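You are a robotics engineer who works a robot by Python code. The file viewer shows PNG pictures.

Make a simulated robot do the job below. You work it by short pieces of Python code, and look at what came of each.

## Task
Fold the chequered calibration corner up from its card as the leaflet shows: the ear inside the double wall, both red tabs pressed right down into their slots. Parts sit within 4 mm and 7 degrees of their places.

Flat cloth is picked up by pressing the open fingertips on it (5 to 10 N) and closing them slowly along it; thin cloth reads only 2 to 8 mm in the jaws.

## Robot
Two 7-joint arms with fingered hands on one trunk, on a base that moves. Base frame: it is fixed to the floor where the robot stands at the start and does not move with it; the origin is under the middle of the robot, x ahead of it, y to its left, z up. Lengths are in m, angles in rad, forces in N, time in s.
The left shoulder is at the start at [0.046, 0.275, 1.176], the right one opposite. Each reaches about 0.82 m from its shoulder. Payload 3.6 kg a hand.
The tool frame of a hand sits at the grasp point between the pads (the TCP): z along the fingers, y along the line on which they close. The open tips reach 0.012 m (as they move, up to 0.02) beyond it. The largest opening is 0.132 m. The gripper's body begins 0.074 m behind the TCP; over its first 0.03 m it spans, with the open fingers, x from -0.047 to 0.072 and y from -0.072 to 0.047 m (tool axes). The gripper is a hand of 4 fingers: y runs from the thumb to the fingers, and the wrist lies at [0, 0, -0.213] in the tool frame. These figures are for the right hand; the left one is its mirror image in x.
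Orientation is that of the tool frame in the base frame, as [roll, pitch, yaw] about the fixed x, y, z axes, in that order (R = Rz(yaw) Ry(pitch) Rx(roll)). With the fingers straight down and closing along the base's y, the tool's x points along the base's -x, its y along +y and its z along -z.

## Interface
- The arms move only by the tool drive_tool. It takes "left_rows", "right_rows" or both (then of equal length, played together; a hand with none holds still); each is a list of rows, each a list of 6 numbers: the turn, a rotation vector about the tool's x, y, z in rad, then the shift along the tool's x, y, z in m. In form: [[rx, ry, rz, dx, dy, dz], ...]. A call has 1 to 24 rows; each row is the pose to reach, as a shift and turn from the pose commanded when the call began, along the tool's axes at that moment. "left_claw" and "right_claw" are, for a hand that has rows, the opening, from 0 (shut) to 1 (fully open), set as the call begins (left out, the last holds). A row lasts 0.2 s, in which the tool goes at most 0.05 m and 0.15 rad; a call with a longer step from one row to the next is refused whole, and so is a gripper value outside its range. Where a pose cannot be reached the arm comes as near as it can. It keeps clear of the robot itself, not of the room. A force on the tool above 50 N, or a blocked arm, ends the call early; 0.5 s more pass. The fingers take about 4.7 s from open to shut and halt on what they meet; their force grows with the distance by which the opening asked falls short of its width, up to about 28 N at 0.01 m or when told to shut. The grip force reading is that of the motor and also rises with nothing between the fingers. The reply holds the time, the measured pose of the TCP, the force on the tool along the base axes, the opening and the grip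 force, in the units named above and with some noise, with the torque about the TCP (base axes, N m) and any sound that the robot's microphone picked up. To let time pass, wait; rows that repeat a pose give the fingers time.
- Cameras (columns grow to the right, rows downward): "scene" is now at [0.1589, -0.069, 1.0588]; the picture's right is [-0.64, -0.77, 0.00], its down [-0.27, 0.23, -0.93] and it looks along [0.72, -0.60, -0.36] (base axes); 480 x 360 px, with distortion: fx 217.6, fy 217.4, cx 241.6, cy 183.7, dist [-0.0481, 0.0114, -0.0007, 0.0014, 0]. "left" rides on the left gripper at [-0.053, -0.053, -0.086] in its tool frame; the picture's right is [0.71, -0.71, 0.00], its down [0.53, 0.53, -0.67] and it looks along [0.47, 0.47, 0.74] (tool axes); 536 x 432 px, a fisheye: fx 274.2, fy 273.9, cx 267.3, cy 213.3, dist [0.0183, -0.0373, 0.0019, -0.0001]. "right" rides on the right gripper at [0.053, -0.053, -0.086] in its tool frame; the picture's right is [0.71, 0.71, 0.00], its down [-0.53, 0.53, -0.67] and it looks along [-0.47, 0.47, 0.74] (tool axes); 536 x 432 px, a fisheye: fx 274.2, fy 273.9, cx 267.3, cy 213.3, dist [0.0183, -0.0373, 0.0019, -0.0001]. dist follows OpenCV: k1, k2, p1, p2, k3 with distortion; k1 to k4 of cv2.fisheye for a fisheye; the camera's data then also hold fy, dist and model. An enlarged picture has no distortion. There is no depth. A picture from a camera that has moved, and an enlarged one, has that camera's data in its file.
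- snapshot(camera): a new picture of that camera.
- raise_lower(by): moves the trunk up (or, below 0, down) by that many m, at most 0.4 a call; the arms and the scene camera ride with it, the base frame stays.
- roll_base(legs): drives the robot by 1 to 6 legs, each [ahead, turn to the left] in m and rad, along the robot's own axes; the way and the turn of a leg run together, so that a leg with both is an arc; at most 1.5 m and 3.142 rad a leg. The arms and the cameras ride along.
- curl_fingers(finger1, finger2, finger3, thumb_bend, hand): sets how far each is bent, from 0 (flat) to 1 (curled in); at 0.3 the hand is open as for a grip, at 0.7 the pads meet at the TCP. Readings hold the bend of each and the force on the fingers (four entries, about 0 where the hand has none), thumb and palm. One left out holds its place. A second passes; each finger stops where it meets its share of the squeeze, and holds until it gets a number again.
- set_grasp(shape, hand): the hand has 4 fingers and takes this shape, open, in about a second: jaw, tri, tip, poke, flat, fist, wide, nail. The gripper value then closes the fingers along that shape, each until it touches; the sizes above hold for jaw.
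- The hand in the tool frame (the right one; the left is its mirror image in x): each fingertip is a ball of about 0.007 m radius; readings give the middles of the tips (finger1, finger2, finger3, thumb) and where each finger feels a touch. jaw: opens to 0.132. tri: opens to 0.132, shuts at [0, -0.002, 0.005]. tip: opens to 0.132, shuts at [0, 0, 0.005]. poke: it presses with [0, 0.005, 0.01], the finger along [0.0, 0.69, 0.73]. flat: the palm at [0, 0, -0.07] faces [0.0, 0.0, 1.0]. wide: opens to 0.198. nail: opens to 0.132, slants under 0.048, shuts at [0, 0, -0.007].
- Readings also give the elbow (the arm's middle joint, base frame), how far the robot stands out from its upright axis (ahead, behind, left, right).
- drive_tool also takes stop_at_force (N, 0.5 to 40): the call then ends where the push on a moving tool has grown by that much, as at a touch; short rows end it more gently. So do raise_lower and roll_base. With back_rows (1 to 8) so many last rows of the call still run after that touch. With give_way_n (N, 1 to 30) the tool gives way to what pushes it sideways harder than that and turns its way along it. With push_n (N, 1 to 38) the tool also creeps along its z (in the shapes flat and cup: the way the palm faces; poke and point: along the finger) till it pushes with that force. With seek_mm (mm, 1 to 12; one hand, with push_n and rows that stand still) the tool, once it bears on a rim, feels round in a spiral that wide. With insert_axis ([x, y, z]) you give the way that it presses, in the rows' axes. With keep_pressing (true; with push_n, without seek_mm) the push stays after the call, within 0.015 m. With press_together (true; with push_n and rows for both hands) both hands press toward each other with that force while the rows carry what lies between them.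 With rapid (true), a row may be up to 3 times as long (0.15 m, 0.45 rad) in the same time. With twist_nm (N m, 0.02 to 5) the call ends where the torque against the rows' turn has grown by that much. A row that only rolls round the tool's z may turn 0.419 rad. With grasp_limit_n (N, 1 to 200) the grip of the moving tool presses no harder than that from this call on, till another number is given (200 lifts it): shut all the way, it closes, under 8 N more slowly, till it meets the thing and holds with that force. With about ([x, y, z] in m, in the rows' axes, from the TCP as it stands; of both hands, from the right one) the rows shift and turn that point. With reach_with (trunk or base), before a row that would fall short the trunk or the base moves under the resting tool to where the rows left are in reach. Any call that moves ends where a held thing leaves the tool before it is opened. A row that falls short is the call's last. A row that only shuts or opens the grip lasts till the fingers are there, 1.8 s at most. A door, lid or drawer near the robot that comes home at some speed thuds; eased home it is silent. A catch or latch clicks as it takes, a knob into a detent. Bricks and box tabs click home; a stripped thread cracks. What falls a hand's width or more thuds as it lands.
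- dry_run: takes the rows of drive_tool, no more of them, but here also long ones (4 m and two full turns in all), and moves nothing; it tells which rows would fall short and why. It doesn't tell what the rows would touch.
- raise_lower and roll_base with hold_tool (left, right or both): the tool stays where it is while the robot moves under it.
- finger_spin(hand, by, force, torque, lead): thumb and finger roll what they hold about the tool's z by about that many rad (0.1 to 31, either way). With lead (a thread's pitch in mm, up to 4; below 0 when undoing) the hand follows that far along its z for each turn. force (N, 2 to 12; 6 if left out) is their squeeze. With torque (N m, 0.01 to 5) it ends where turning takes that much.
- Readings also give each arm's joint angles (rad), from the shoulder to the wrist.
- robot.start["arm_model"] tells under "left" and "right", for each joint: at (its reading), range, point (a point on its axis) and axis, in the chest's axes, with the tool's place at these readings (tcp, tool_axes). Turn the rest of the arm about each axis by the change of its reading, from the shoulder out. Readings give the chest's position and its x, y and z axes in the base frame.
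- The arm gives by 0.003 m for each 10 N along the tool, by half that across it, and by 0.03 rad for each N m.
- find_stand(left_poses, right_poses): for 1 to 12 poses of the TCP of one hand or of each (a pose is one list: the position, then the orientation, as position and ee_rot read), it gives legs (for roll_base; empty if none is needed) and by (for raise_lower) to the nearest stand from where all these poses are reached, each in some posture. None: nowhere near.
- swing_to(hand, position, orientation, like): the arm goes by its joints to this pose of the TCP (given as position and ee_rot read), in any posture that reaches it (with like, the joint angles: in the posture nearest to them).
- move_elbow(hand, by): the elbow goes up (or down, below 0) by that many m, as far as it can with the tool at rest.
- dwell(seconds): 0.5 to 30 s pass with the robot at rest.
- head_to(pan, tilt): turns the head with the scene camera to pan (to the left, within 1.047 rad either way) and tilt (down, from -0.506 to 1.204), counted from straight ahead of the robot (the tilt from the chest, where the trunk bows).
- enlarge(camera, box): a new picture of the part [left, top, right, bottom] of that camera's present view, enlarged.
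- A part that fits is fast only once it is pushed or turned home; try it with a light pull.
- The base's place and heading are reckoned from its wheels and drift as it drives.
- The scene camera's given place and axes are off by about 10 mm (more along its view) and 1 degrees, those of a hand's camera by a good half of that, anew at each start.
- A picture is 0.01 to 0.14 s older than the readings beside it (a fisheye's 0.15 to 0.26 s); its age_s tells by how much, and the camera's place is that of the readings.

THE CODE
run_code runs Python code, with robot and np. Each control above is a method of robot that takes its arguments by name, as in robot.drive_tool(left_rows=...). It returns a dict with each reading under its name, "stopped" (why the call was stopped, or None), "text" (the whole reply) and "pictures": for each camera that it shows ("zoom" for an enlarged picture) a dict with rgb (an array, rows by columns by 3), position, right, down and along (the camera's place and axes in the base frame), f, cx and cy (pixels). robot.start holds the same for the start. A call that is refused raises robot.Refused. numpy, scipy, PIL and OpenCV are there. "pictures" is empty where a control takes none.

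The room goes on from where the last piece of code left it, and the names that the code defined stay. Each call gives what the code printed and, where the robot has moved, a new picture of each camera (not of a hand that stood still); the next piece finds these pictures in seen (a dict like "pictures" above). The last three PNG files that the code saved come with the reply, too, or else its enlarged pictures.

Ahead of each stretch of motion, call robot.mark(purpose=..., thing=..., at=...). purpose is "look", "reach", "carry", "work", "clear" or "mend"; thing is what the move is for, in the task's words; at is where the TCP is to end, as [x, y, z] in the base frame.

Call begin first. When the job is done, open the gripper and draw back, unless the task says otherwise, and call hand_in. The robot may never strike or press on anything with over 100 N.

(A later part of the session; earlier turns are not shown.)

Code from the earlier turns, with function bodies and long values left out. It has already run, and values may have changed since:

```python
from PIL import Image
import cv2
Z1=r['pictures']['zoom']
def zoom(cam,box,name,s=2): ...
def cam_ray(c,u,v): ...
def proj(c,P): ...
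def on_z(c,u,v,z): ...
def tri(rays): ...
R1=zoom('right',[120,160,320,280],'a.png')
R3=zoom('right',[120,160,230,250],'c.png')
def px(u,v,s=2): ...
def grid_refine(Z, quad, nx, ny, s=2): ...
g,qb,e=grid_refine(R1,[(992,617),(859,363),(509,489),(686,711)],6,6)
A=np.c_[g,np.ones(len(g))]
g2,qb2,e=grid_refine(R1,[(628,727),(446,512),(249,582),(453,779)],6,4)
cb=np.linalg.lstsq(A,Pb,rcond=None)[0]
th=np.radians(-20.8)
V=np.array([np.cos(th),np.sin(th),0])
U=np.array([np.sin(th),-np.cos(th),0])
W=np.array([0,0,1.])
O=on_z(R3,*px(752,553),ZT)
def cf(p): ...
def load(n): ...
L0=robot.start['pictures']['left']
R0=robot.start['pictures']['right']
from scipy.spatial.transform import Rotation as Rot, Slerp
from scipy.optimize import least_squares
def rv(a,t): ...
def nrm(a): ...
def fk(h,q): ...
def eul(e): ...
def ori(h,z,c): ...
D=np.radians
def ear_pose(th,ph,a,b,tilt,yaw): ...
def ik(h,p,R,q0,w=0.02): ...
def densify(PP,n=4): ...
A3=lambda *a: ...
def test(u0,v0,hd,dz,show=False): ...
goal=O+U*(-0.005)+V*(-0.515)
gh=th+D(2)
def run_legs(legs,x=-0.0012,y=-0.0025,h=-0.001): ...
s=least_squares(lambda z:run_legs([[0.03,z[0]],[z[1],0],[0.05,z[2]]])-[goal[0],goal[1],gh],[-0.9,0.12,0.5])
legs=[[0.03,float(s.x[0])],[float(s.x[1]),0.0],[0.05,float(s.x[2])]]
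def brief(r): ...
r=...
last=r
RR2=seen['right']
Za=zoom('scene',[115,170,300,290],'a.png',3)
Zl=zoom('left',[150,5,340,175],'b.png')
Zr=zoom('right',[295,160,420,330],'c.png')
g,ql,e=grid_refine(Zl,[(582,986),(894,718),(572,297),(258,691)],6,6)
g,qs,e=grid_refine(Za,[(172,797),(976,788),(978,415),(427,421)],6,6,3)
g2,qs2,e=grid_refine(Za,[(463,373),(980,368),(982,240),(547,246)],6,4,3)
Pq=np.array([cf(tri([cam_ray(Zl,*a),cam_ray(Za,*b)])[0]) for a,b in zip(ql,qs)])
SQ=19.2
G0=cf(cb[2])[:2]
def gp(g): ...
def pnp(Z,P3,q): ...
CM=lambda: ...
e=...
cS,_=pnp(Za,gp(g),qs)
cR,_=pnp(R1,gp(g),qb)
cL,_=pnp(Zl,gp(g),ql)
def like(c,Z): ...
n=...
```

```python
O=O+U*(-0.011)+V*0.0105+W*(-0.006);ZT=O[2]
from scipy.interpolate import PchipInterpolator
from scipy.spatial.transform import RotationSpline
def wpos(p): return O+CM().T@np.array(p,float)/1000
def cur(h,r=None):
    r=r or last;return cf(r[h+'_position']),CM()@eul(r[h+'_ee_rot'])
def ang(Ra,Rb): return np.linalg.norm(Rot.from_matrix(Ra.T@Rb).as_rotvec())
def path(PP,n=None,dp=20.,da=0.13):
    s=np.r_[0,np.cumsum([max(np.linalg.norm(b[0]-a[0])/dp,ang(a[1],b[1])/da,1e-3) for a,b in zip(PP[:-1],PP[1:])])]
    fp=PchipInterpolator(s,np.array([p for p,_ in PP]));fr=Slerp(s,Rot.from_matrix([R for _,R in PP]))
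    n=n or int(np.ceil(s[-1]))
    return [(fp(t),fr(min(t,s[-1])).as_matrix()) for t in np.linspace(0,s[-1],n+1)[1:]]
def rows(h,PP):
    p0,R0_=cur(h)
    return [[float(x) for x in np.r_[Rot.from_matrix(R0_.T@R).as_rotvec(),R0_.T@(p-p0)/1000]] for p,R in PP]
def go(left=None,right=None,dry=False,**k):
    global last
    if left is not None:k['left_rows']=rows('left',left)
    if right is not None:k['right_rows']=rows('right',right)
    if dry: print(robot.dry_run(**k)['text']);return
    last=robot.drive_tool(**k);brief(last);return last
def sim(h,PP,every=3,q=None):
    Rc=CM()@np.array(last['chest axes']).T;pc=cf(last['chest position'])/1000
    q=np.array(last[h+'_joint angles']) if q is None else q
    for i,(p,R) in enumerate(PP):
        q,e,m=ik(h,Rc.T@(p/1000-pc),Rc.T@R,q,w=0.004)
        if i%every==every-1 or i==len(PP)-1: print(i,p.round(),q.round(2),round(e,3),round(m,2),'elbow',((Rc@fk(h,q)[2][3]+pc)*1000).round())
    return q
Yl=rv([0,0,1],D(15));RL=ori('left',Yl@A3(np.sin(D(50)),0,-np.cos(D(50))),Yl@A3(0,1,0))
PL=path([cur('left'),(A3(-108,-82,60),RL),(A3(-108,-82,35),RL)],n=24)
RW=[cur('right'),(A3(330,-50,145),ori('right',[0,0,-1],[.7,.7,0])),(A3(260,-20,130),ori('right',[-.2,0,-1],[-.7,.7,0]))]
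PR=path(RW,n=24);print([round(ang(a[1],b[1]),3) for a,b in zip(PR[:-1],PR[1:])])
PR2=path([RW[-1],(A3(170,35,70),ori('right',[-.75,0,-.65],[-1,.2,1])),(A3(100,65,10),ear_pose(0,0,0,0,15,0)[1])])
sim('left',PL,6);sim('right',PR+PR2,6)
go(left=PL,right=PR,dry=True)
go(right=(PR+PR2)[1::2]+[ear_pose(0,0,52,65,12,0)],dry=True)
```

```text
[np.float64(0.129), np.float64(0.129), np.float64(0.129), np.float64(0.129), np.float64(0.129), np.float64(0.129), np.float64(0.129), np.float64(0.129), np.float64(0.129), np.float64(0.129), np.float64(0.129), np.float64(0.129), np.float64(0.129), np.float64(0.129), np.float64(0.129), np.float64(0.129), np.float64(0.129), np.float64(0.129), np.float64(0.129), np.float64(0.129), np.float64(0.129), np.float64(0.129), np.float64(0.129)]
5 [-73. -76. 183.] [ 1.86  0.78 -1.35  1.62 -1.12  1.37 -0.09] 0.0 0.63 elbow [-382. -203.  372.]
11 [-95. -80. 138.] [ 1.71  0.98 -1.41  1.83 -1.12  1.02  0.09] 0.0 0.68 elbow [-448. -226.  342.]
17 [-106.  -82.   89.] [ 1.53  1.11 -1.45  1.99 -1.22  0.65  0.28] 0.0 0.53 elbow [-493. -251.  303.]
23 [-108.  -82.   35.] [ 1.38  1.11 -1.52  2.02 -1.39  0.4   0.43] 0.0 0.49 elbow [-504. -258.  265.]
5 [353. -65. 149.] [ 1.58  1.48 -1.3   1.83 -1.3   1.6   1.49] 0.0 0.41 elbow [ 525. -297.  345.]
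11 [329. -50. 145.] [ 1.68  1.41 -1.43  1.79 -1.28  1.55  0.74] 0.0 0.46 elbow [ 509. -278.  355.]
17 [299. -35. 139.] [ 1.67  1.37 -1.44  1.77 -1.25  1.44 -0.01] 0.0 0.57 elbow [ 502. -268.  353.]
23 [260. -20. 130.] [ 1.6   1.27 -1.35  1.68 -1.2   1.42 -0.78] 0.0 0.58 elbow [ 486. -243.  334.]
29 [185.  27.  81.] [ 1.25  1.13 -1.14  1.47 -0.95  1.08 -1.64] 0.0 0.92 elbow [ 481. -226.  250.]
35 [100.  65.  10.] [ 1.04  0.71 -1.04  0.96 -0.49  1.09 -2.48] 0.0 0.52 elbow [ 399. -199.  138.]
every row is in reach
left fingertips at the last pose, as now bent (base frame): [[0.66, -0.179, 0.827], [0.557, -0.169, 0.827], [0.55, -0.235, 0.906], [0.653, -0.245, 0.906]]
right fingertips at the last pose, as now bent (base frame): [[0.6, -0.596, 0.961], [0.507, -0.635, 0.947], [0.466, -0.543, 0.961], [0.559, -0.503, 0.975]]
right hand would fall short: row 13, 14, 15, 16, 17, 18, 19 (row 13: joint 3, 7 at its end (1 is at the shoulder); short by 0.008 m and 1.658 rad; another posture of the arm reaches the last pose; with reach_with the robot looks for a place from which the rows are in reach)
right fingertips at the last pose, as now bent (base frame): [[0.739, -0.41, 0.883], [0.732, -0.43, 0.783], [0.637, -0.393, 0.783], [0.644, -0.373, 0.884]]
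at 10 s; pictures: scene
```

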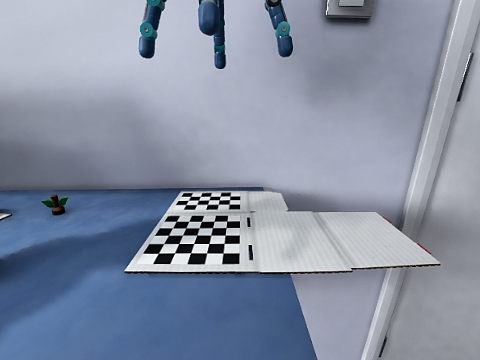

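```python
def rows(h,PP):
    p0,R0_=cur(h);out=[];prev=np.zeros(3)
    for p,R in PP:
        v=Rot.from_matrix(R0_.T@R).as_rotvec();n=np.linalg.norm(v)
        if n>1e-6:
            alt=v*(1-2*np.pi/n)
            if np.linalg.norm(alt-prev)<np.linalg.norm(v-prev): v=alt
        prev=v;out.append([float(x) for x in np.r_[v,R0_.T@(p-p0)/1000]])
    return out
go(right=(PR+PR2)[3::4]+[ear_pose(0,0,52,65,12,0),ear_pose(20,0,50,65,12,0),ear_pose(45,0,35,70,10,8),ear_pose(80,0,30,72,8,28),ear_pose(110,0,30,72,5,45),ear_pose(92,0,35,72,5,55),ear_pose(90,45,40,72,0,65),ear_pose(90,115,40,72,0,65)],dry=True)
```

```text
right hand would fall short: row 13, 17 (row 13: joint 7 at its end (1 is at the shoulder); short by 0.004 m and 0.052 rad; the last pose is in reach with the trunk moved by 0.1 m; with reach_with the robot looks for a place from which the rows are in reach)
right fingertips at the last pose, as now bent (base frame): [[0.686, -0.305, 0.923], [0.613, -0.376, 0.923], [0.549, -0.31, 0.88], [0.622, -0.238, 0.88]]
at 10 s; pictures: scene
```

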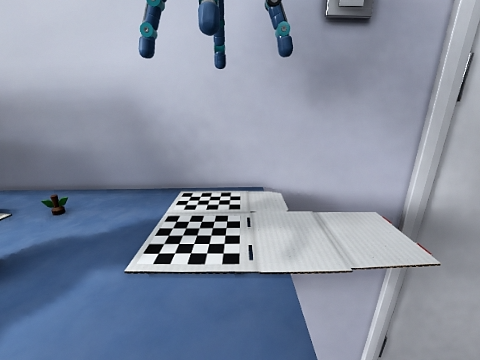

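```python
pre=(PR+PR2)[3::4]+[ear_pose(0,0,52,65,12,0),ear_pose(20,0,50,65,12,0)]
def dry(PP):
    t=robot.dry_run(right_rows=rows('right',PP))['text'];print(len(PP),t.split('\n')[0])
v1=[ear_pose(45,0,35,70,8,5),ear_pose(80,0,30,72,0,35),ear_pose(110,0,30,72,-8,50),ear_pose(92,0,35,72,0,60),ear_pose(90,45,40,72,0,70),ear_pose(90,80,40,72,0,75),ear_pose(90,115,40,72,0,80)]
v2=[ear_pose(45,0,35,70,12,0),ear_pose(80,0,30,72,12,15),ear_pose(110,0,30,72,8,50),ear_pose(92,0,35,72,5,60),ear_pose(90,45,40,72,0,70),ear_pose(90,80,40,72,0,65),ear_pose(90,115,40,72,-10,55)]
v3=[ear_pose(45,0,35,70,12,15),ear_pose(80,0,30,72,12,50),ear_pose(110,0,30,72,0,65),ear_pose(92,0,35,72,0,65),ear_pose(90,45,40,72,0,65),ear_pose(90,80,40,72,0,65),ear_pose(90,115,40,72,0,65)]
for v in(v1,v2,v3): dry(pre+v)
q=sim('right',PR+PR2,100);sim('right',densify(pre[-3:]+v1,3),3,q)
```

```text
18 right hand would fall short: row 13, 14, 17, 18 (row 13: joint 7 at its end (1 is at the shoulder); short by 0.014 m and 0.279 rad; the last pose is in reach with the trunk moved by 0.1 m; with reach_with the robot looks for a place from which the rows are in reach)
18 right hand would fall short: row 13, 14, 17, 18 (row 13: joint 7 at its end (1 is at the shoulder); short by 0.006 m and 0.192 rad; the last pose is in reach with the trunk moved by -0.1 m; with reach_with the robot looks for a place from which the rows are in reach)
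18 right hand would fall short: row 17, 18 (row 17: the arm would meet the other arm; short by 0.014 m and 0.419 rad; the last pose is in reach with the trunk moved by 0.1 m; with reach_with the robot looks for a place from which the rows are in reach)
35 [100.  65.  10.] [ 1.04  0.71 -1.04  0.96 -0.49  1.09 -2.48] 0.0 0.52 elbow [ 399. -199.  138.]
2 [52. 65. -2.] [ 1.07  0.61 -1.12  0.89 -0.38  1.04 -2.56] 0.0 0.44 elbow [ 368. -189.  131.]
5 [50. 61. 21.] [ 0.94  0.63 -0.85  1.1  -0.67  0.93 -2.7 ] 0.0 0.3 elbow [ 387. -209.  107.]
8 [35. 49. 48.] [ 0.81  0.44 -0.41  1.16 -1.15  1.13 -2.9 ] 0.0 0.1 elbow [ 351. -227.   61.]
11 [30. 13. 69.] [ 0.93  0.48 -0.42  1.42 -1.57  1.41 -3.  ] 0.124 0.0 elbow [ 351. -203.   94.]
14 [ 30. -25.  66.] [ 1.09  0.76 -0.84  1.78 -1.68  1.13 -2.98] 0.0 0.03 elbow [ 409. -194.  164.]
17 [35. -3. 70.] [ 1.31  0.74 -1.01  1.56 -1.5   1.24 -2.87] 0.0 0.13 elbow [ 380. -168.  217.]
20 [ 28. -28.  70.] [ 1.44  0.7  -1.14  1.78 -1.81  1.37 -1.73] 0.0 0.63 elbow [ 358. -157.  246.]
23 [  7. -39.  70.] [ 1.64  0.57 -1.33  1.69 -1.74  1.45 -1.02] 0.0 0.56 elbow [ 301. -147.  291.]
26 [-17. -36.  70.] [ 1.82  0.43 -1.52  1.43 -1.49  1.42 -0.51] 0.0 0.59 elbow [ 241. -152.  329.]
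at 10 s; pictures: scene
```

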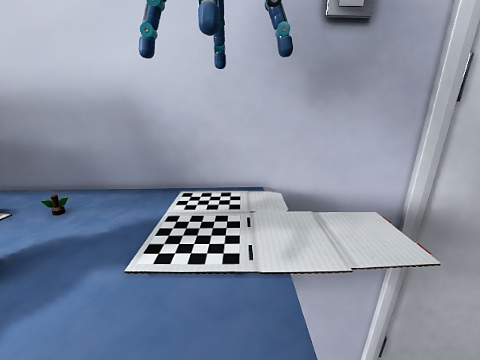

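```python
robot.mark(purpose='reach',thing='base panel of the card',at=wpos([-108,-82,19]).tolist())
r=go(left=PL,right=PR,left_claw=0.15,right_claw=0.3)
print(r['left_fingertips'],r['right_fingertips'],r['left_joint angles'],r['right_joint angles'],cf(r['left_elbow']),r['chest position'])
```

```text
t 15.8 stopped None
left uvz [-109.   -83.5   36.6] F [-0.1, -0.4, -0.2] w 0.02 ff [0.1, 0.0, 0.0, 0.1, 0.2, 0.0]
right uvz [260.3 -21.1 132.5] F [-0.1, -0.3, -0.1] w 0.0397 ff [0.0, 0.0, 0.1, 0.0, 0.0, 0.0]
  > left joints allow a turn about the tool's z of: [3.491, -2.443]
  > right joints allow a turn about the tool's z of: [3.665, -2.269]
[[-0.0163, -0.0003, 0.005], [-0.0003, 0.0172, 0.0048], [0.0162, 0.0003, 0.0054], [-0.0001, -0.0171, 0.0055]] [[0.0264, 0.0003, 0.0045], [-0.0001, 0.0266, 0.0047], [-0.0254, -0.0004, 0.0047], [0.0007, -0.026, 0.0049]] [1.004, 1.031, -1.018, 2.032, -1.588, 0.726, 0.485] [1.237, 1.131, -0.775, 1.669, -1.435, 1.726, -0.705] [-513.8104 -278.503   182.5   ] [0.1715, -0.148, 1.0774]
at 16 s; pictures: scene, right, left
```

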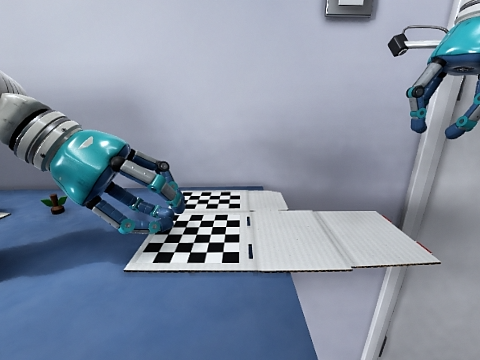

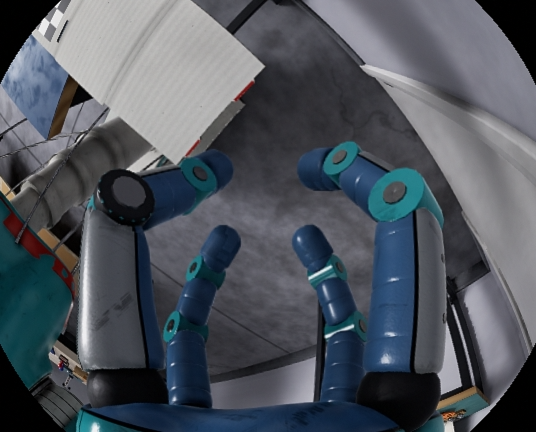

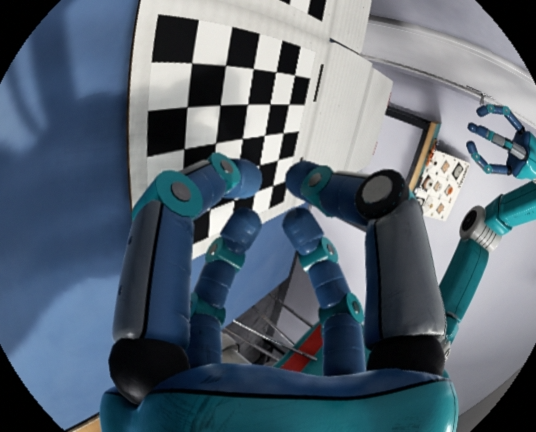

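```python
Za=zoom('scene',[60,120,240,270],'a.png',3)
Zl=zoom('left',[130,0,330,170],'b.png')
Lc=seen['left'];Rc_=seen['right']
def toolcam(c,h):
    R=eul(last[h+'_ee_rot']);p=np.array(last[h+'_position']);d=dict(c)
    d['position']=R.T@(c['position']-p)*1000
    for k in('right','down','along'): d[k]=R.T@c[k]
    return d
def on_plane(c,u,v,n,k):
    o,d=cam_ray(c,u,v);n=np.array(n,float);return o+d*(k-o@n)/(d@n)
tc=toolcam(Lc,'left');print(tc['position'])
for uv in[(180,190),(219,166),(244,178)]: print(on_plane(tc,*uv,[0,1,0],-8),on_plane(tc,*uv,[0,1,0],0))
for uv in[(376,190),(315,179),(303,178)]: print(on_plane(tc,*uv,[1,0,0],-8),on_plane(tc,*uv,[1,0,0],0))
```

```text
[-53.2754 -52.3667 -86.4863]
[-40.3225  -8.     -32.5299] [-37.9869   0.     -22.8008]
[-31.177   -8.     -11.1746] [-27.1923   0.       2.4053]
[-20.518   -8.      -7.3077] [-14.6114   0.       6.9694]
[ -8.     -44.2119 -36.0482] [ -0.    -42.771 -27.136]
[ -8.     -28.3412 -15.7721] [  0.     -24.096   -3.2772]
[ -8.     -23.983  -10.8168] [  0.     -18.9677   2.5537]
at 16 s; pictures: a.png, b.png
```

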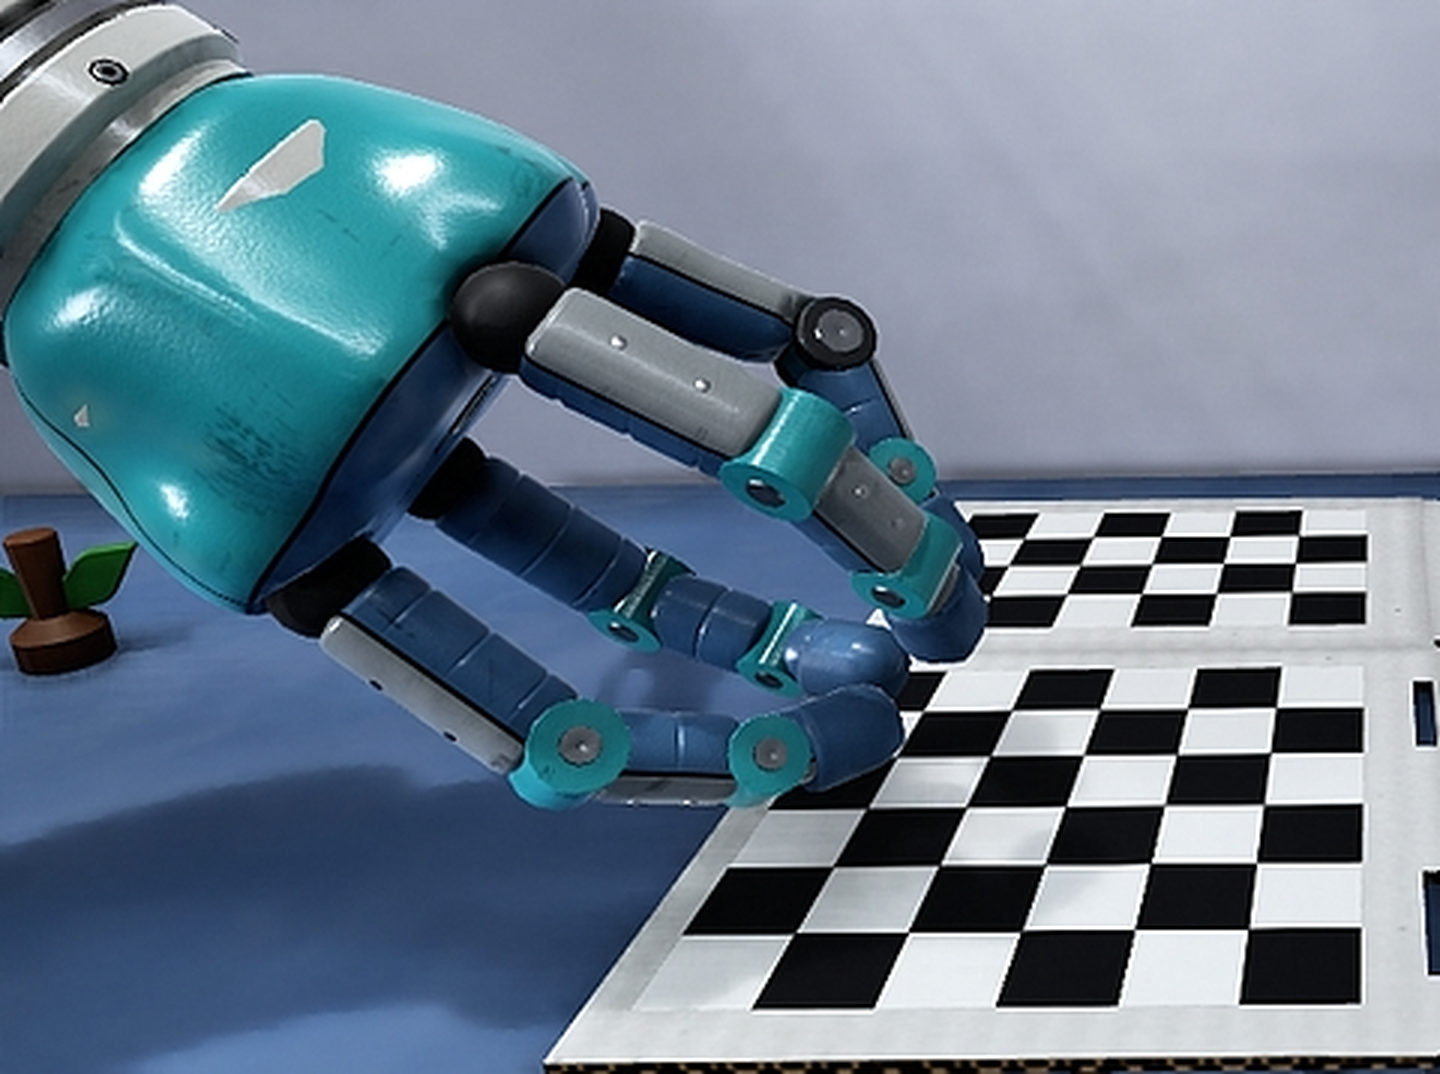

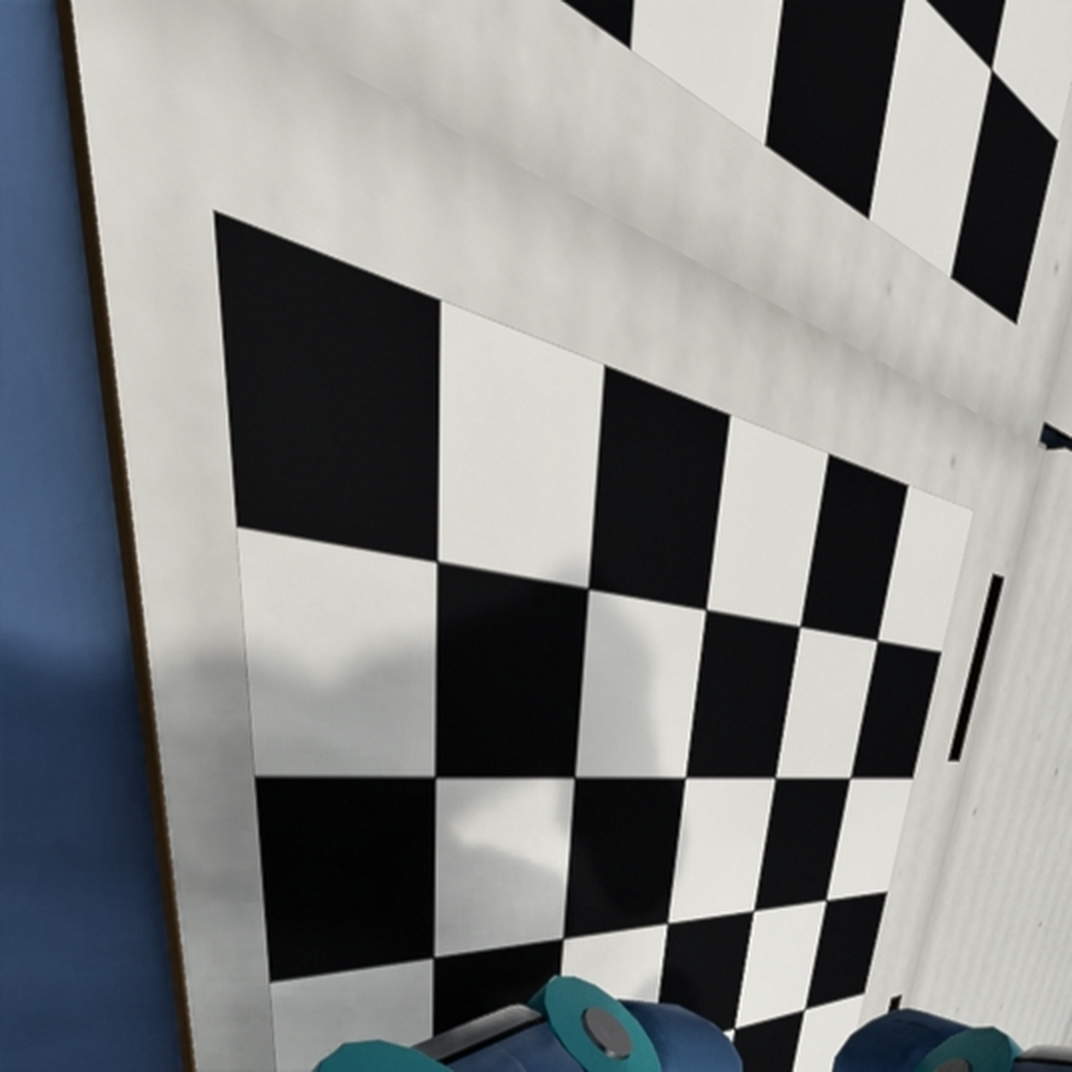

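```python
def sub(Z,pts,s=2,w=4):
    p=np.float32([px(*q,s) for q in pts]);gray=cv2.cvtColor(Z['rgb'],cv2.COLOR_RGB2GRAY)
    return cv2.cornerSubPix(gray,p.reshape(-1,1,2).copy(),(w,w),(-1,-1),(3,50,0.001))[:,0]
gl=np.float32([[i,j] for j in(5,4,3) for i in range(1,6)])
ql2=sub(Zl,[(438,562),(589,589),(707,610),(801,627),(878,641),(436,777),(575,777),(686,778),(776,778),(851,778),(434,958),(563,939),(668,923),(754,911),(827,901)])
cL2,e=pnp(Zl,gp(gl),ql2);print(cL2['position'],cf(Zl['position']),e)
def roterr(c,Z): return np.degrees(Rot.from_matrix(np.array([c['right'],c['down'],c['along']]).T@np.array([Z['right'],Z['down'],Z['along']])@CM().T).as_rotvec())
print(roterr(cL2,Zl))
def fingers(r):
    # joints (radial,z,radius) for tip radius r
    return [(35,-70,10),(42+0.3*(r-17),-29,11),(28+0.72*(r-17),-6,9),(r,5,7)]
def hand(h,p,R,r):
    S=[]
    for d in([1,0],[0,1],[-1,0],[0,-1]):
        F=np.array(fingers(r),float)
        for a,b in zip(F[:-1],F[1:]):
            for t in(0,.33,.66,1):
                q=a+(b-a)*t;S.append([q[0]*d[0],q[0]*d[1],q[1],q[2] if t in(0,1) else 7.5])
    sx=1 if h=='right' else -1
    S+=[[0,0,-100,46],[0,0,-140,38],[0,0,-175,40],[0,0,-213,48],[53*sx,-53,-86,12],[68*sx,-68,-108,14]]
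    S=np.array(S);return S[:,:3]@R.T+p,S[:,3]
for tl,yw,u in[(50,15,-108),(50,15,-116),(50,12,-115),(52,12,-114)]:
    Y=rv([0,0,1],D(yw));R=ori('left',Y@A3(np.sin(D(tl)),0,-np.cos(D(tl))),Y@A3(0,1,0))
    C,rad=hand('left',A3(u,-82,19.4),R,17)
    print(tl,yw,u,'sweep clr',(np.hypot(C[:,0]+4,C[:,2]-98)-rad).min()-100,'wallA max angle',np.degrees(np.arctan2(C[:,2],C[:,1])-np.arcsin(rad/np.maximum(np.hypot(C[:,1],C[:,2]),rad)))[C[:,0]+rad*0.7>-140].min(),'low',C[np.argsort(C[:,2]-rad)[:4]].round().tolist(),'cam',C[-2:].round().tolist())
o,d=cam_ray(Z1,*px(798,38));o=cf(o)+[-11,10.5,0];d=CM()@d
print('leaflet top',o+d*(-443-o[0])/d[0])
```

```text
[-183.4784  -29.4602   96.6049] [-192.821   -28.6323   91.5   ] 0.15964103807669972
[-0.0932  0.1343  0.0861]
50 15 -108 sweep clr -4.927249805114755 wallA max angle 123.91155272311812 low [[-130.0, -67.0, 8.0], [-130.0, -67.0, 8.0], [-120.0, -106.0, 8.0], [-120.0, -106.0, 8.0]] cam [[-191.0, -27.0, 75.0], [-213.0, -11.0, 89.0]]
50 15 -116 sweep clr 2.59906410483093 wallA max angle 123.91155272311812 low [[-138.0, -67.0, 8.0], [-138.0, -67.0, 8.0], [-128.0, -106.0, 8.0], [-128.0, -106.0, 8.0]] cam [[-199.0, -27.0, 75.0], [-221.0, -11.0, 89.0]]
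50 12 -115 sweep clr 3.1189321331942494 wallA max angle 123.60250380960119 low [[-128.0, -105.0, 8.0], [-136.0, -66.0, 8.0], [-128.0, -105.0, 8.0], [-136.0, -66.0, 8.0]] cam [[-195.0, -22.0, 75.0], [-216.0, -5.0, 89.0]]
52 12 -114 sweep clr 3.551355615307912 wallA max angle 123.83357273679822 low [[-126.0, -105.0, 7.0], [-135.0, -66.0, 7.0], [-126.0, -105.0, 7.0], [-135.0, -66.0, 7.0]] cam [[-196.0, -23.0, 72.0], [-217.0, -6.0, 86.0]]
leaflet top [-443.      -16.281   276.4095]
at 16 s; pictures: none, as the robot has not moved
```

```python
def crop(c,u,v,h=30,s=8):
    im=c['rgb'][v-h:v+h,u-h:u+h].astype(float);im=255*(im/255)**0.7
    return cv2.resize(im.astype(np.uint8),None,fx=s,fy=s,interpolation=cv2.INTER_CUBIC)
def nomcam(h,c):
    sx=1 if h=='right' else -1;d=dict(c);a=0.7429;b=0.6694/np.sqrt(2)
    d['position']=A3(53*sx,-53,-86);d['along']=A3(-b*sx,b,a);d['right']=A3(1,sx,0)/np.sqrt(2);d['down']=np.cross(d['along'],d['right']);return d
def outline(c,P,rad,n=60):
    d=P-c['position'];L=np.linalg.norm(d);d=d/L;a=nrm(np.cross(d,c['right']));b=np.cross(d,a);t=np.linspace(0,2*np.pi,n,endpoint=False);s_=rad/L
    return proj(c,c['position']+100*(d*np.sqrt(1-s_*s_)+s_*(np.outer(np.cos(t),a)+np.outer(np.sin(t),b))))
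def showtips(h,c,r,off,name,rad=7):
    cc=nomcam(h,c);cc['position']=cc['position']+off;im=(255*(c['rgb']/255.)**0.7).astype(np.uint8);s=3
    im=cv2.resize(im,None,fx=s,fy=s,interpolation=cv2.INTER_CUBIC)
    for d in([1,0],[0,1],[-1,0],[0,-1]):
        cv2.polylines(im,[((outline(cc,A3(r*d[0],r*d[1],5),rad)+.5)*s).astype(np.int32)],True,(255,255,0),1)
    return im[60*s:310*s,60*s:470*s]
obs={'left':[(73,[(0,-1,414,94),(-1,0,134,90),(0,1,182,273),(1,0,359,274)]),(17,[(0,-1,303,179),(-1,0,244,179),(0,1,247,224),(1,0,298,224)])],
'right':[(73,[(0,-1,117,95),(1,0,412,92),(-1,0,177,279),(0,1,357,278)]),(26.5,[(0,-1,214,169),(1,0,316,167),(-1,0,225,241),(0,1,308,241)])]}
OFF={}
for h in obs:
    def f(o):
        cc=nomcam(h,L0);cc['position']=cc['position']+o
        return np.concatenate([proj(cc,[r*a,r*b,5])[0]-[u,v] for r,ls in obs[h] for a,b,u,v in ls])
    s=least_squares(f,np.zeros(3));OFF[h]=s.x;print(h,s.x,s.fun.round(1))
Image.fromarray(np.vstack([showtips('left',L0,73,OFF['left'],''),showtips('left',Lc,17,OFF['left'],'')])).save('a.png')
Image.fromarray(np.vstack([showtips('right',RR2,73,OFF['right'],''),showtips('right',Rc_,26.5,OFF['right'],'')])).save('b.png')
print('card offset now',cf(Zl['position'])+cur('left')[1]@OFF['left']-cL2['position'])
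print('card offset before',A3(-1.2367+11,-3.4353-10.5,306.4)+CM()@eul([3.141,-0.002,2.824])@OFF['left']-cL['position'])
print('right start z',300.6+6+(eul([-3.141,-0.001,3.141])@OFF['right'])[2]-cR['position'][2])
```

```text
left [-2.1853  1.4386  0.1736] [ 2.   1.2 -3.6  3.2  1.1 -2.   0.7 -3.4  0.3  0.6 -0.1  0.5 -0.2 -1.6  0.9 -1.6]
right [-0.2237  1.3284  5.4934] [-1.8  0.2  3.7  2.6 -1.9 -2.5 -0.1 -1.4  1.   0.7 -0.5  2.7  0.1 -2.7 -1.8 -2.7]
card offset now [-10.9354   0.9493  -7.1842]
card offset before [-1.3765  4.2822 -0.0703]
right start z 1.6749945882611996
at 16 s; pictures: a.png, b.png
```

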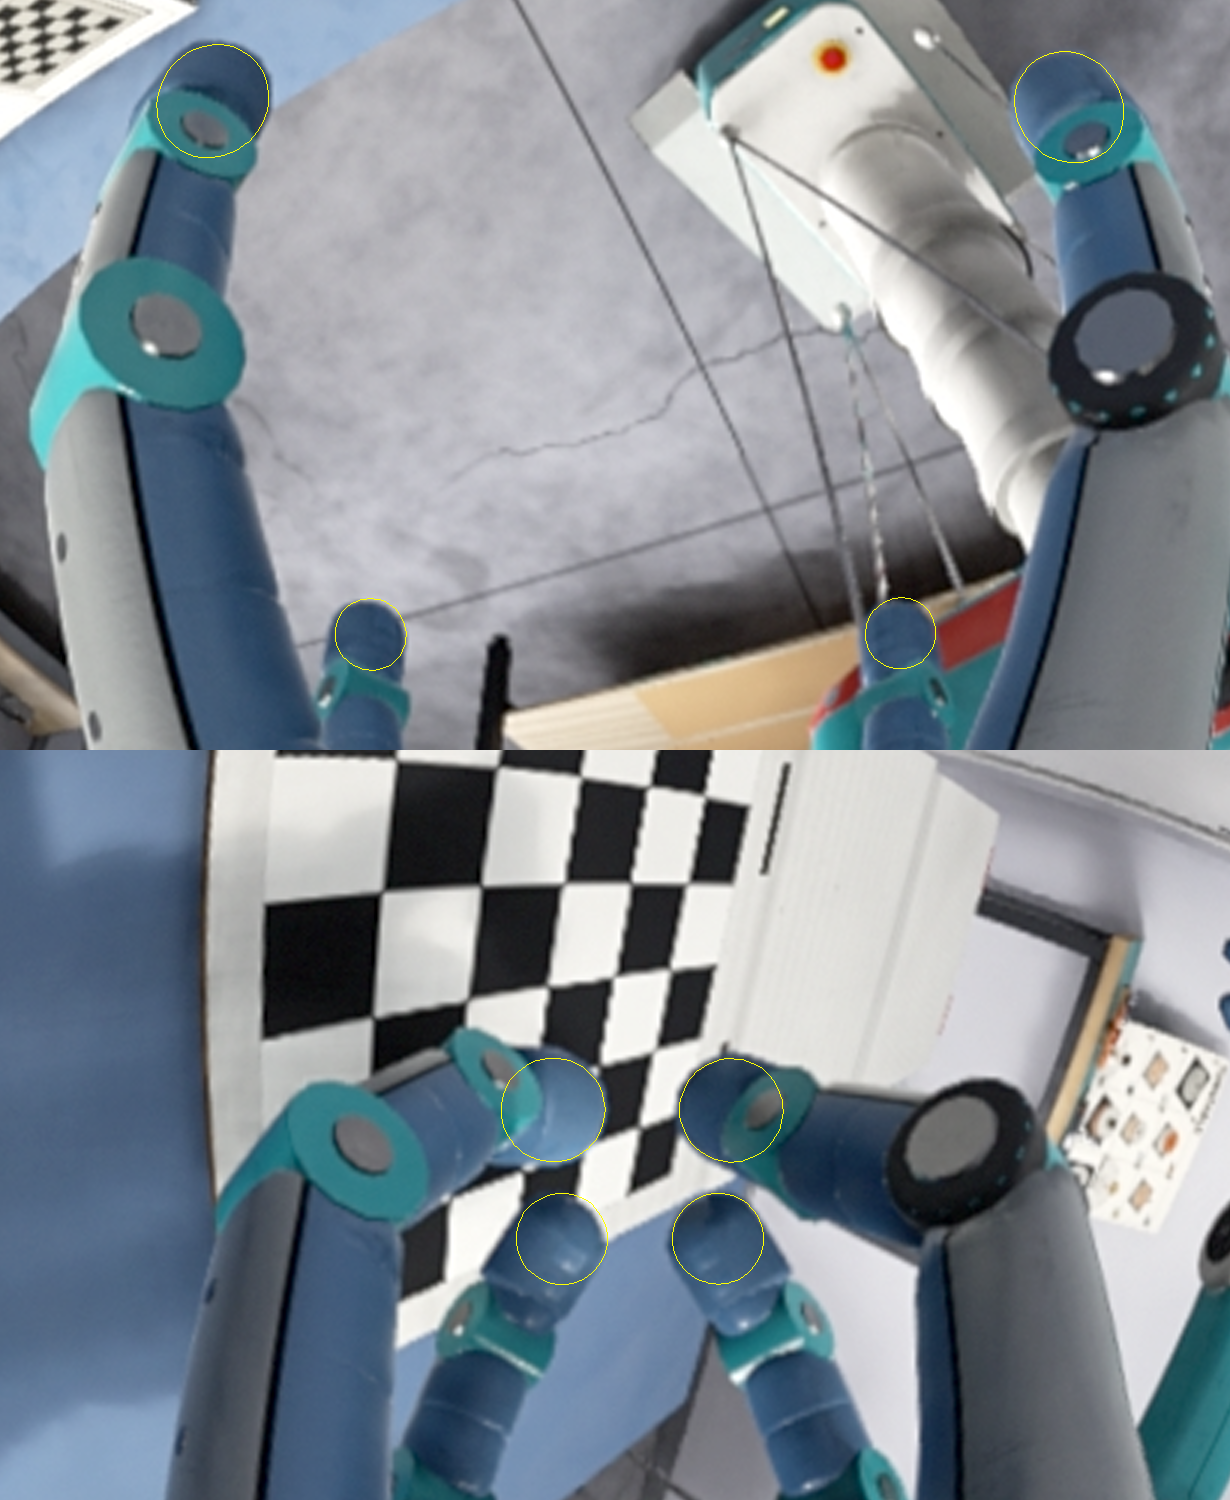

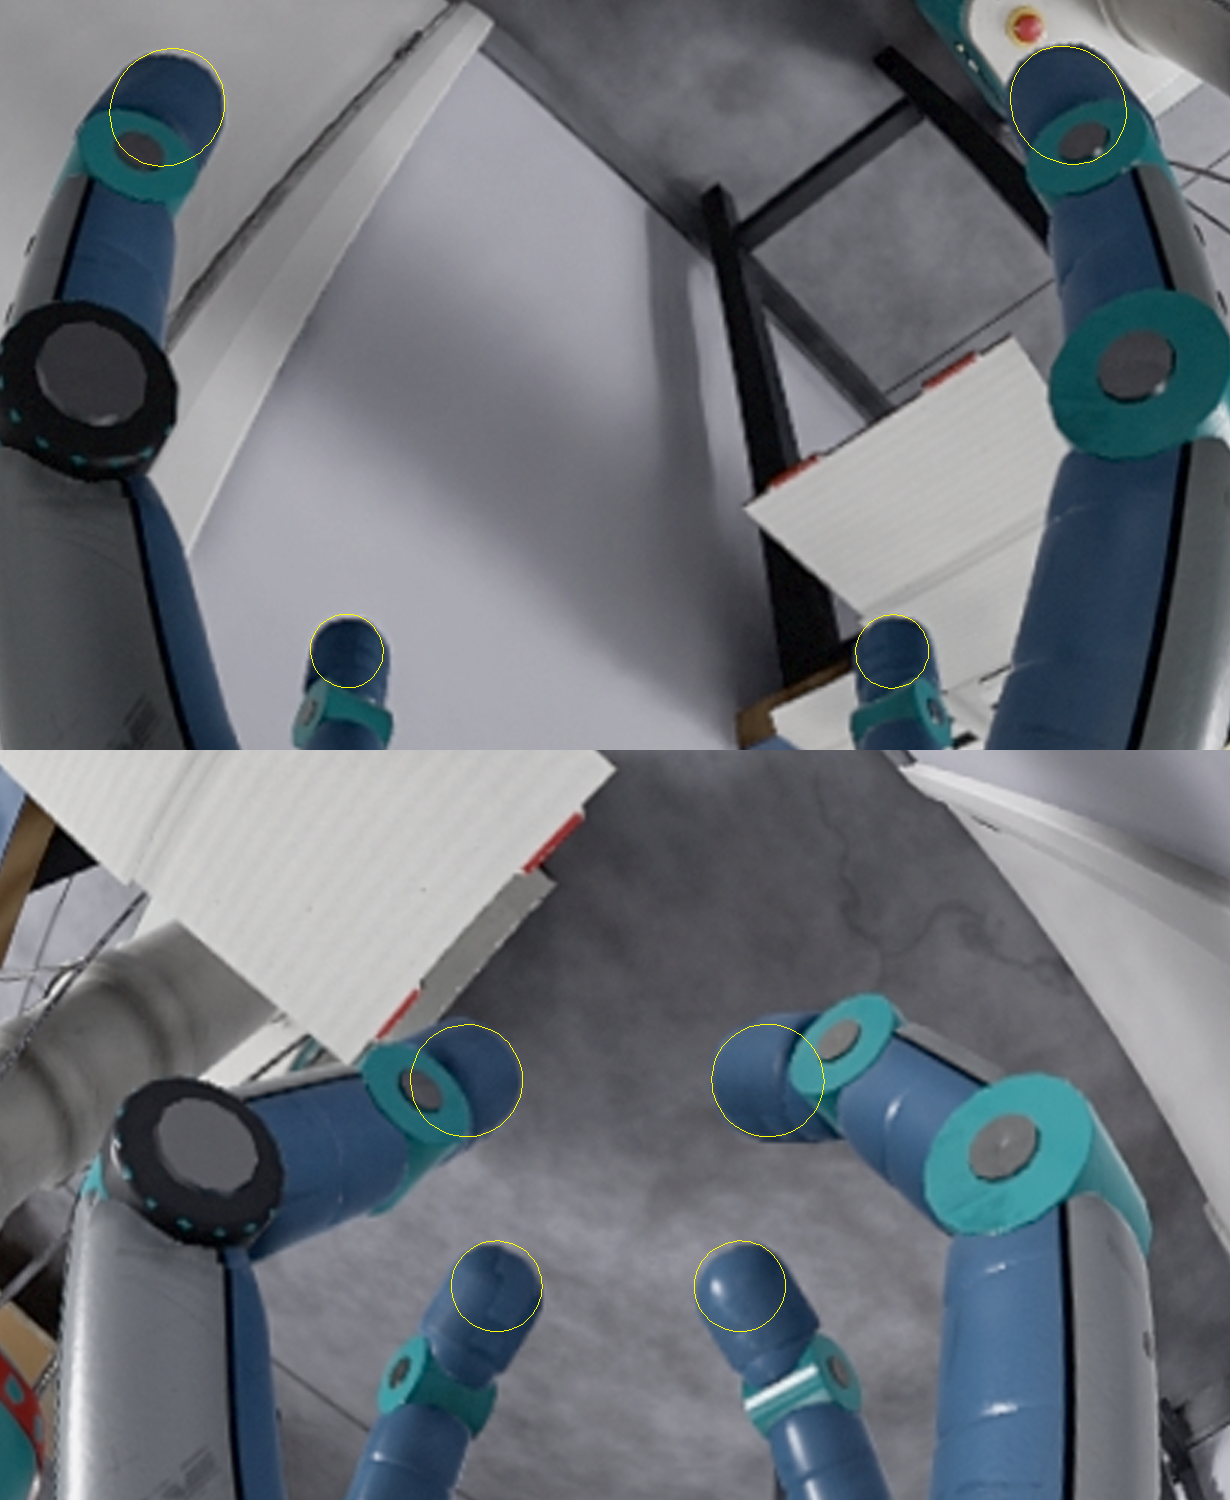

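```python
k=20/19.2;SQ=20.;G0=G0*k
O=wpos([-3,2.7,-11.3]);ZT=O[2];print(O,cur('left')[0])
Yl=rv([0,0,1],D(13));RL=ori('left',Yl@A3(np.sin(D(49)),0,-np.cos(D(49))),Yl@A3(0,1,0))
robot.mark(purpose='reach',thing='base panel of the card',at=wpos([-121,-84,19]).tolist())
r=go(left=path([cur('left'),(A3(-121,-84,27),RL),(A3(-121,-84,13),RL)],dp=4),stop_at_force=4)
print(r['text'])
```

```text
[ 0.6478 -0.3323  0.8227] [-105.9606  -86.2308   47.9   ]
t 18.5 stopped stopped in row 10 (left hand): the force on the tool changed by as much as was asked; the commanded pose now lies on the row's line, as far along as the tool got
left uvz [-121.4  -83.2   19.8] F [-0.4, 0.7, 1.2] w 0.0198 ff [0.9, 0.9, 0.1, 0.0, 0.0, 0.0]
right uvz [263.4 -23.8 143.8] F [-0.4, 0.2, -0.4] w 0.0397 ff [0.0, 0.0, 0.0, 0.1, 0.0, 0.0]
  > left_touch: [[-0.021, 0.0037, 0.0082], [-0.0039, 0.0196, 0.0085], -, -]
  > left joints allow a turn about the tool's z of: [3.316, -2.618]
  > stopped in row 10 (left hand): the force on the tool changed by as much as was asked; the commanded pose now lies on the row's line, as far along as the tool got
t: 18.5
left_position: [0.6131, -0.1892, 0.8425]
left_ee_rot: [-2.451, -0.565, -2.703]
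left_force: [-0.4, 0.7, 1.2]
left_moment: [0.03, -0.02, -0.01]
left_width: 0.0198
left_finger_force: 0.1
left_shape: jaw
left_bend: [0.65, 0.65, 0.64, 0.64]
left_finger forces: [0.9, 0.9, 0.1, 0.0, 0.0, 0.0]
left_fingertips: [[-0.0163, -0.0003, 0.005], [0.0004, 0.0156, 0.0062], [0.0162, 0.0003, 0.0054], [-0.0001, -0.0171, 0.0055]]
left_touch: [[-0.021, 0.0037, 0.0082], [-0.0039, 0.0196, 0.0085], -, -]
left_joint angles: [0.949, 1.028, -1.023, 1.965, -1.515, 0.73, 0.311]
left_elbow: [0.5603, 0.2492, 1.0021]
right_position: [0.532, -0.5701, 0.9665]
right_ee_rot: [-2.938, 0.002, -0.371]
right_force: [-0.4, 0.2, -0.4]
right_moment: [0.01, 0.01, 0.02]
right_width: 0.0397
right_finger_force: 0.1
right_shape: jaw
right_bend: [0.58, 0.58, 0.58, 0.58]
right_finger forces: [0.0, 0.0, 0.0, 0.1, 0.0, 0.0]
right_fingertips: [[0.0264, 0.0003, 0.0045], [-0.0001, 0.0266, 0.0047], [-0.0254, -0.0004, 0.0047], [0.0007, -0.026, 0.0049]]
right_joint angles: [1.237, 1.131, -0.775, 1.669, -1.435, 1.726, -0.705]
right_elbow: [0.2567, -0.7058, 1.0888]
left joints allow a turn about the tool's z of: [3.316, -2.618]
trunk travel left (down, up): [-0.355, 0.32]
robot x, y, heading: [0.1605, -0.1453, -0.322]
stands out: [0.57, 0.252, 0.567, 0.575]
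chest position: [0.1714, -0.148, 1.0773]
chest axes: [[0.9473, -0.3147, -0.0604], [0.3153, 0.949, 0.0], [0.0573, -0.0191, 0.9982]]
head pan, tilt: [-0.03, 0.3]
stopped in row 10 (left hand): the force on the tool changed by as much as was asked; the commanded pose now lies on the row's line, as far along as the tool got
at 18 s; pictures: scene, left
```

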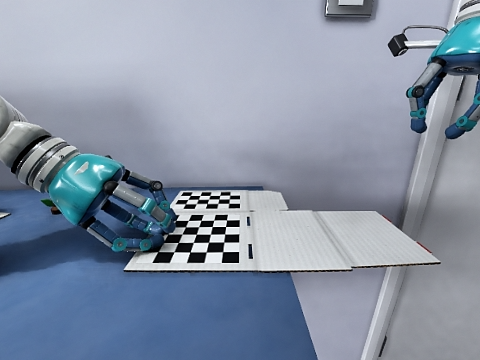

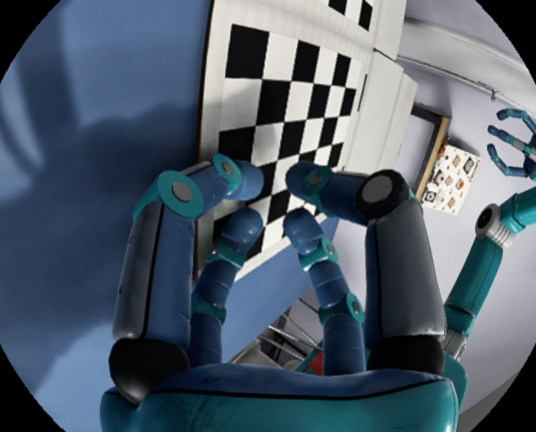

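```python
PR2=path([cur('right'),(A3(175,35,75),ori('right',[-.75,0,-.65],[-1,.2,1])),(A3(92,66,6),ear_pose(0,0,0,0,14,0)[1])],dp=17)
p,R=cur('left');PL=[(p+A3(0,0,-4.0*min(1,(i+1)/8)),R) for i in range(len(PR2))]
dry(PR2)
robot.mark(purpose='reach',thing='ear',at=wpos([92,66,6]).tolist())
r=go(left=PL,right=PR2,right_claw=0.2);print(r['right_joint angles'],cf(r['right_elbow']),r['left_fingertips'])
```

```text
15 every row is in reach
t 22.7 stopped None
left uvz [-121.3  -83.5   19.8] F [-0.3, 0.7, 9.4] w 0.0198 ff [3.3, 6.2, 0.0, 0.0, 0.0, 0.1]
right uvz [93.  68.7  4.1] F [-0.2, 0.3, 0.0] w 0.027 ff [0.0, 0.1, 0.0, 0.1, 0.0, 0.0]
  > left_touch: [[-0.0209, 0.0047, 0.0092], [-0.0041, 0.0206, 0.0103], -, -]
  > left joints allow a turn about the tool's z of: [3.316, -2.618]
  > right joints allow a turn about the tool's z of: [5.934, -0.698]
[0.887, 0.473, -0.45, 0.852, -1.082, 1.3, -2.33] [ 358.4566 -213.9362   91.2   ] [[-0.0163, -0.0003, 0.005], [0.0004, 0.0156, 0.0062], [0.0162, 0.0003, 0.0054], [-0.0001, -0.0171, 0.0055]]
at 23 s; pictures: scene, right
```

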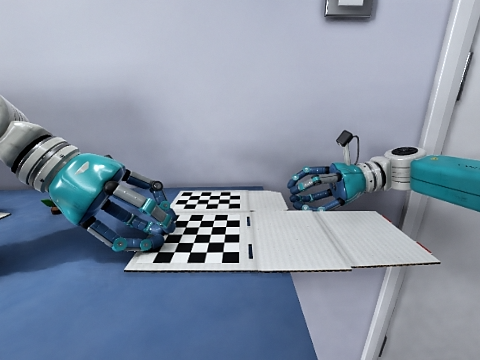

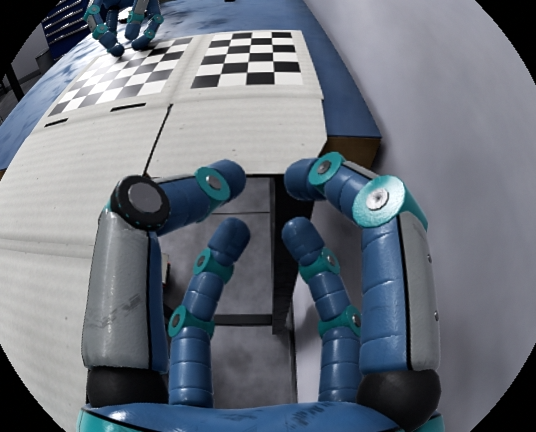

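```python
def cardcam(c,h=None):
    d=dict(c);d['position']=cf(c['position'])+(cur(h)[1]@OFF[h] if h else 0)
    for k_ in('right','down','along'): d[k_]=CM()@np.array(c[k_])
    return d
def autopnp(Z,c0,P3,w=5,tol=4):
    gray=cv2.cvtColor(Z['rgb'],cv2.COLOR_RGB2GRAY);P3=np.array(P3,float);H,Wd=gray.shape
    for it in range(2):
        p=proj(c0,P3).astype(np.float32);m=(p[:,0]>10)&(p[:,0]<Wd-10)&(p[:,1]>10)&(p[:,1]<H-10)
        q=cv2.cornerSubPix(gray,p[m].reshape(-1,1,2).copy(),(w,w),(-1,-1),(3,50,0.001))[:,0]
        dd=q-p[m];ok=(np.linalg.norm(dd-np.median(dd,0),axis=1)<tol)&(np.linalg.norm(dd,axis=1)>0)
        c0,e=pnp(Z,P3[m][ok],q[ok]);w=4;tol=1
    return c0,e,ok.sum()
cR,_=pnp(R1,gp(g),qb);GA=np.array([on_z(cR,*b,0) for b in qb2]);GA0=(GA[:,:2]-g2*20).mean(0);print(G0,GA0)
GA=np.c_[GA0+g2*20,np.zeros(len(g2))]
Zr=zoom('right',[150,15,390,200],'a.png')
c0=cardcam(Zr,'right');c1,e,n=autopnp(Zr,c0,GA,7);print(c0['position'],c1['position'],e,n,roterr(c1,Zr))
print(proj(c1,[[66.2,84,0],[66.2,7,0],[34,130.7,-2.6]])*2+.5)
Zs=zoom('scene',[230,130,380,240],'b.png')
```

```text
[-137.9076 -132.3881] [-137.6428   10.6396]
Traceback (most recent call last):
  File "code24", line 16, in <module>
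    c0=cardcam(Zr,'right');c1,e,n=autopnp(Zr,c0,GA,7);print(c0['position'],c1['position'],e,n,roterr(c1,Zr))
                                  ~~~~~~~^^^^^^^^^^^^
  File "code24", line 11, in autopnp
    c0,e=pnp(Z,P3[m][ok],q[ok]);w=4;tol=1
         ~~~^^^^^^^^^^^^^^^^^^^
  File "code14", line 15, in pnp
    ok,rr,t=cv2.solvePnP(np.array(P3,float),n,np.eye(3),None);R=cv2.Rodrigues(rr)[0]
            ~~~~~~~~~~~~^^^^^^^^^^^^^^^^^^^^^^^^^^^^^^^^^^^^^
cv2.error: OpenCV(4.12.0) /io/opencv/modules/calib3d/src/solvepnp.cpp:835: error: (-215:Assertion failed) ( (npoints >= 4) || (npoints == 3 && flags == SOLVEPNP_ITERATIVE && useExtrinsicGuess) || (npoints >= 3 && flags == SOLVEPNP_SQPNP) ) && npoints == std::max(ipoints.checkVector(2, CV_32F), ipoints.checkVector(2, CV_64F)) in function 'solvePnPGeneric'
at 23 s; pictures: a.png
```

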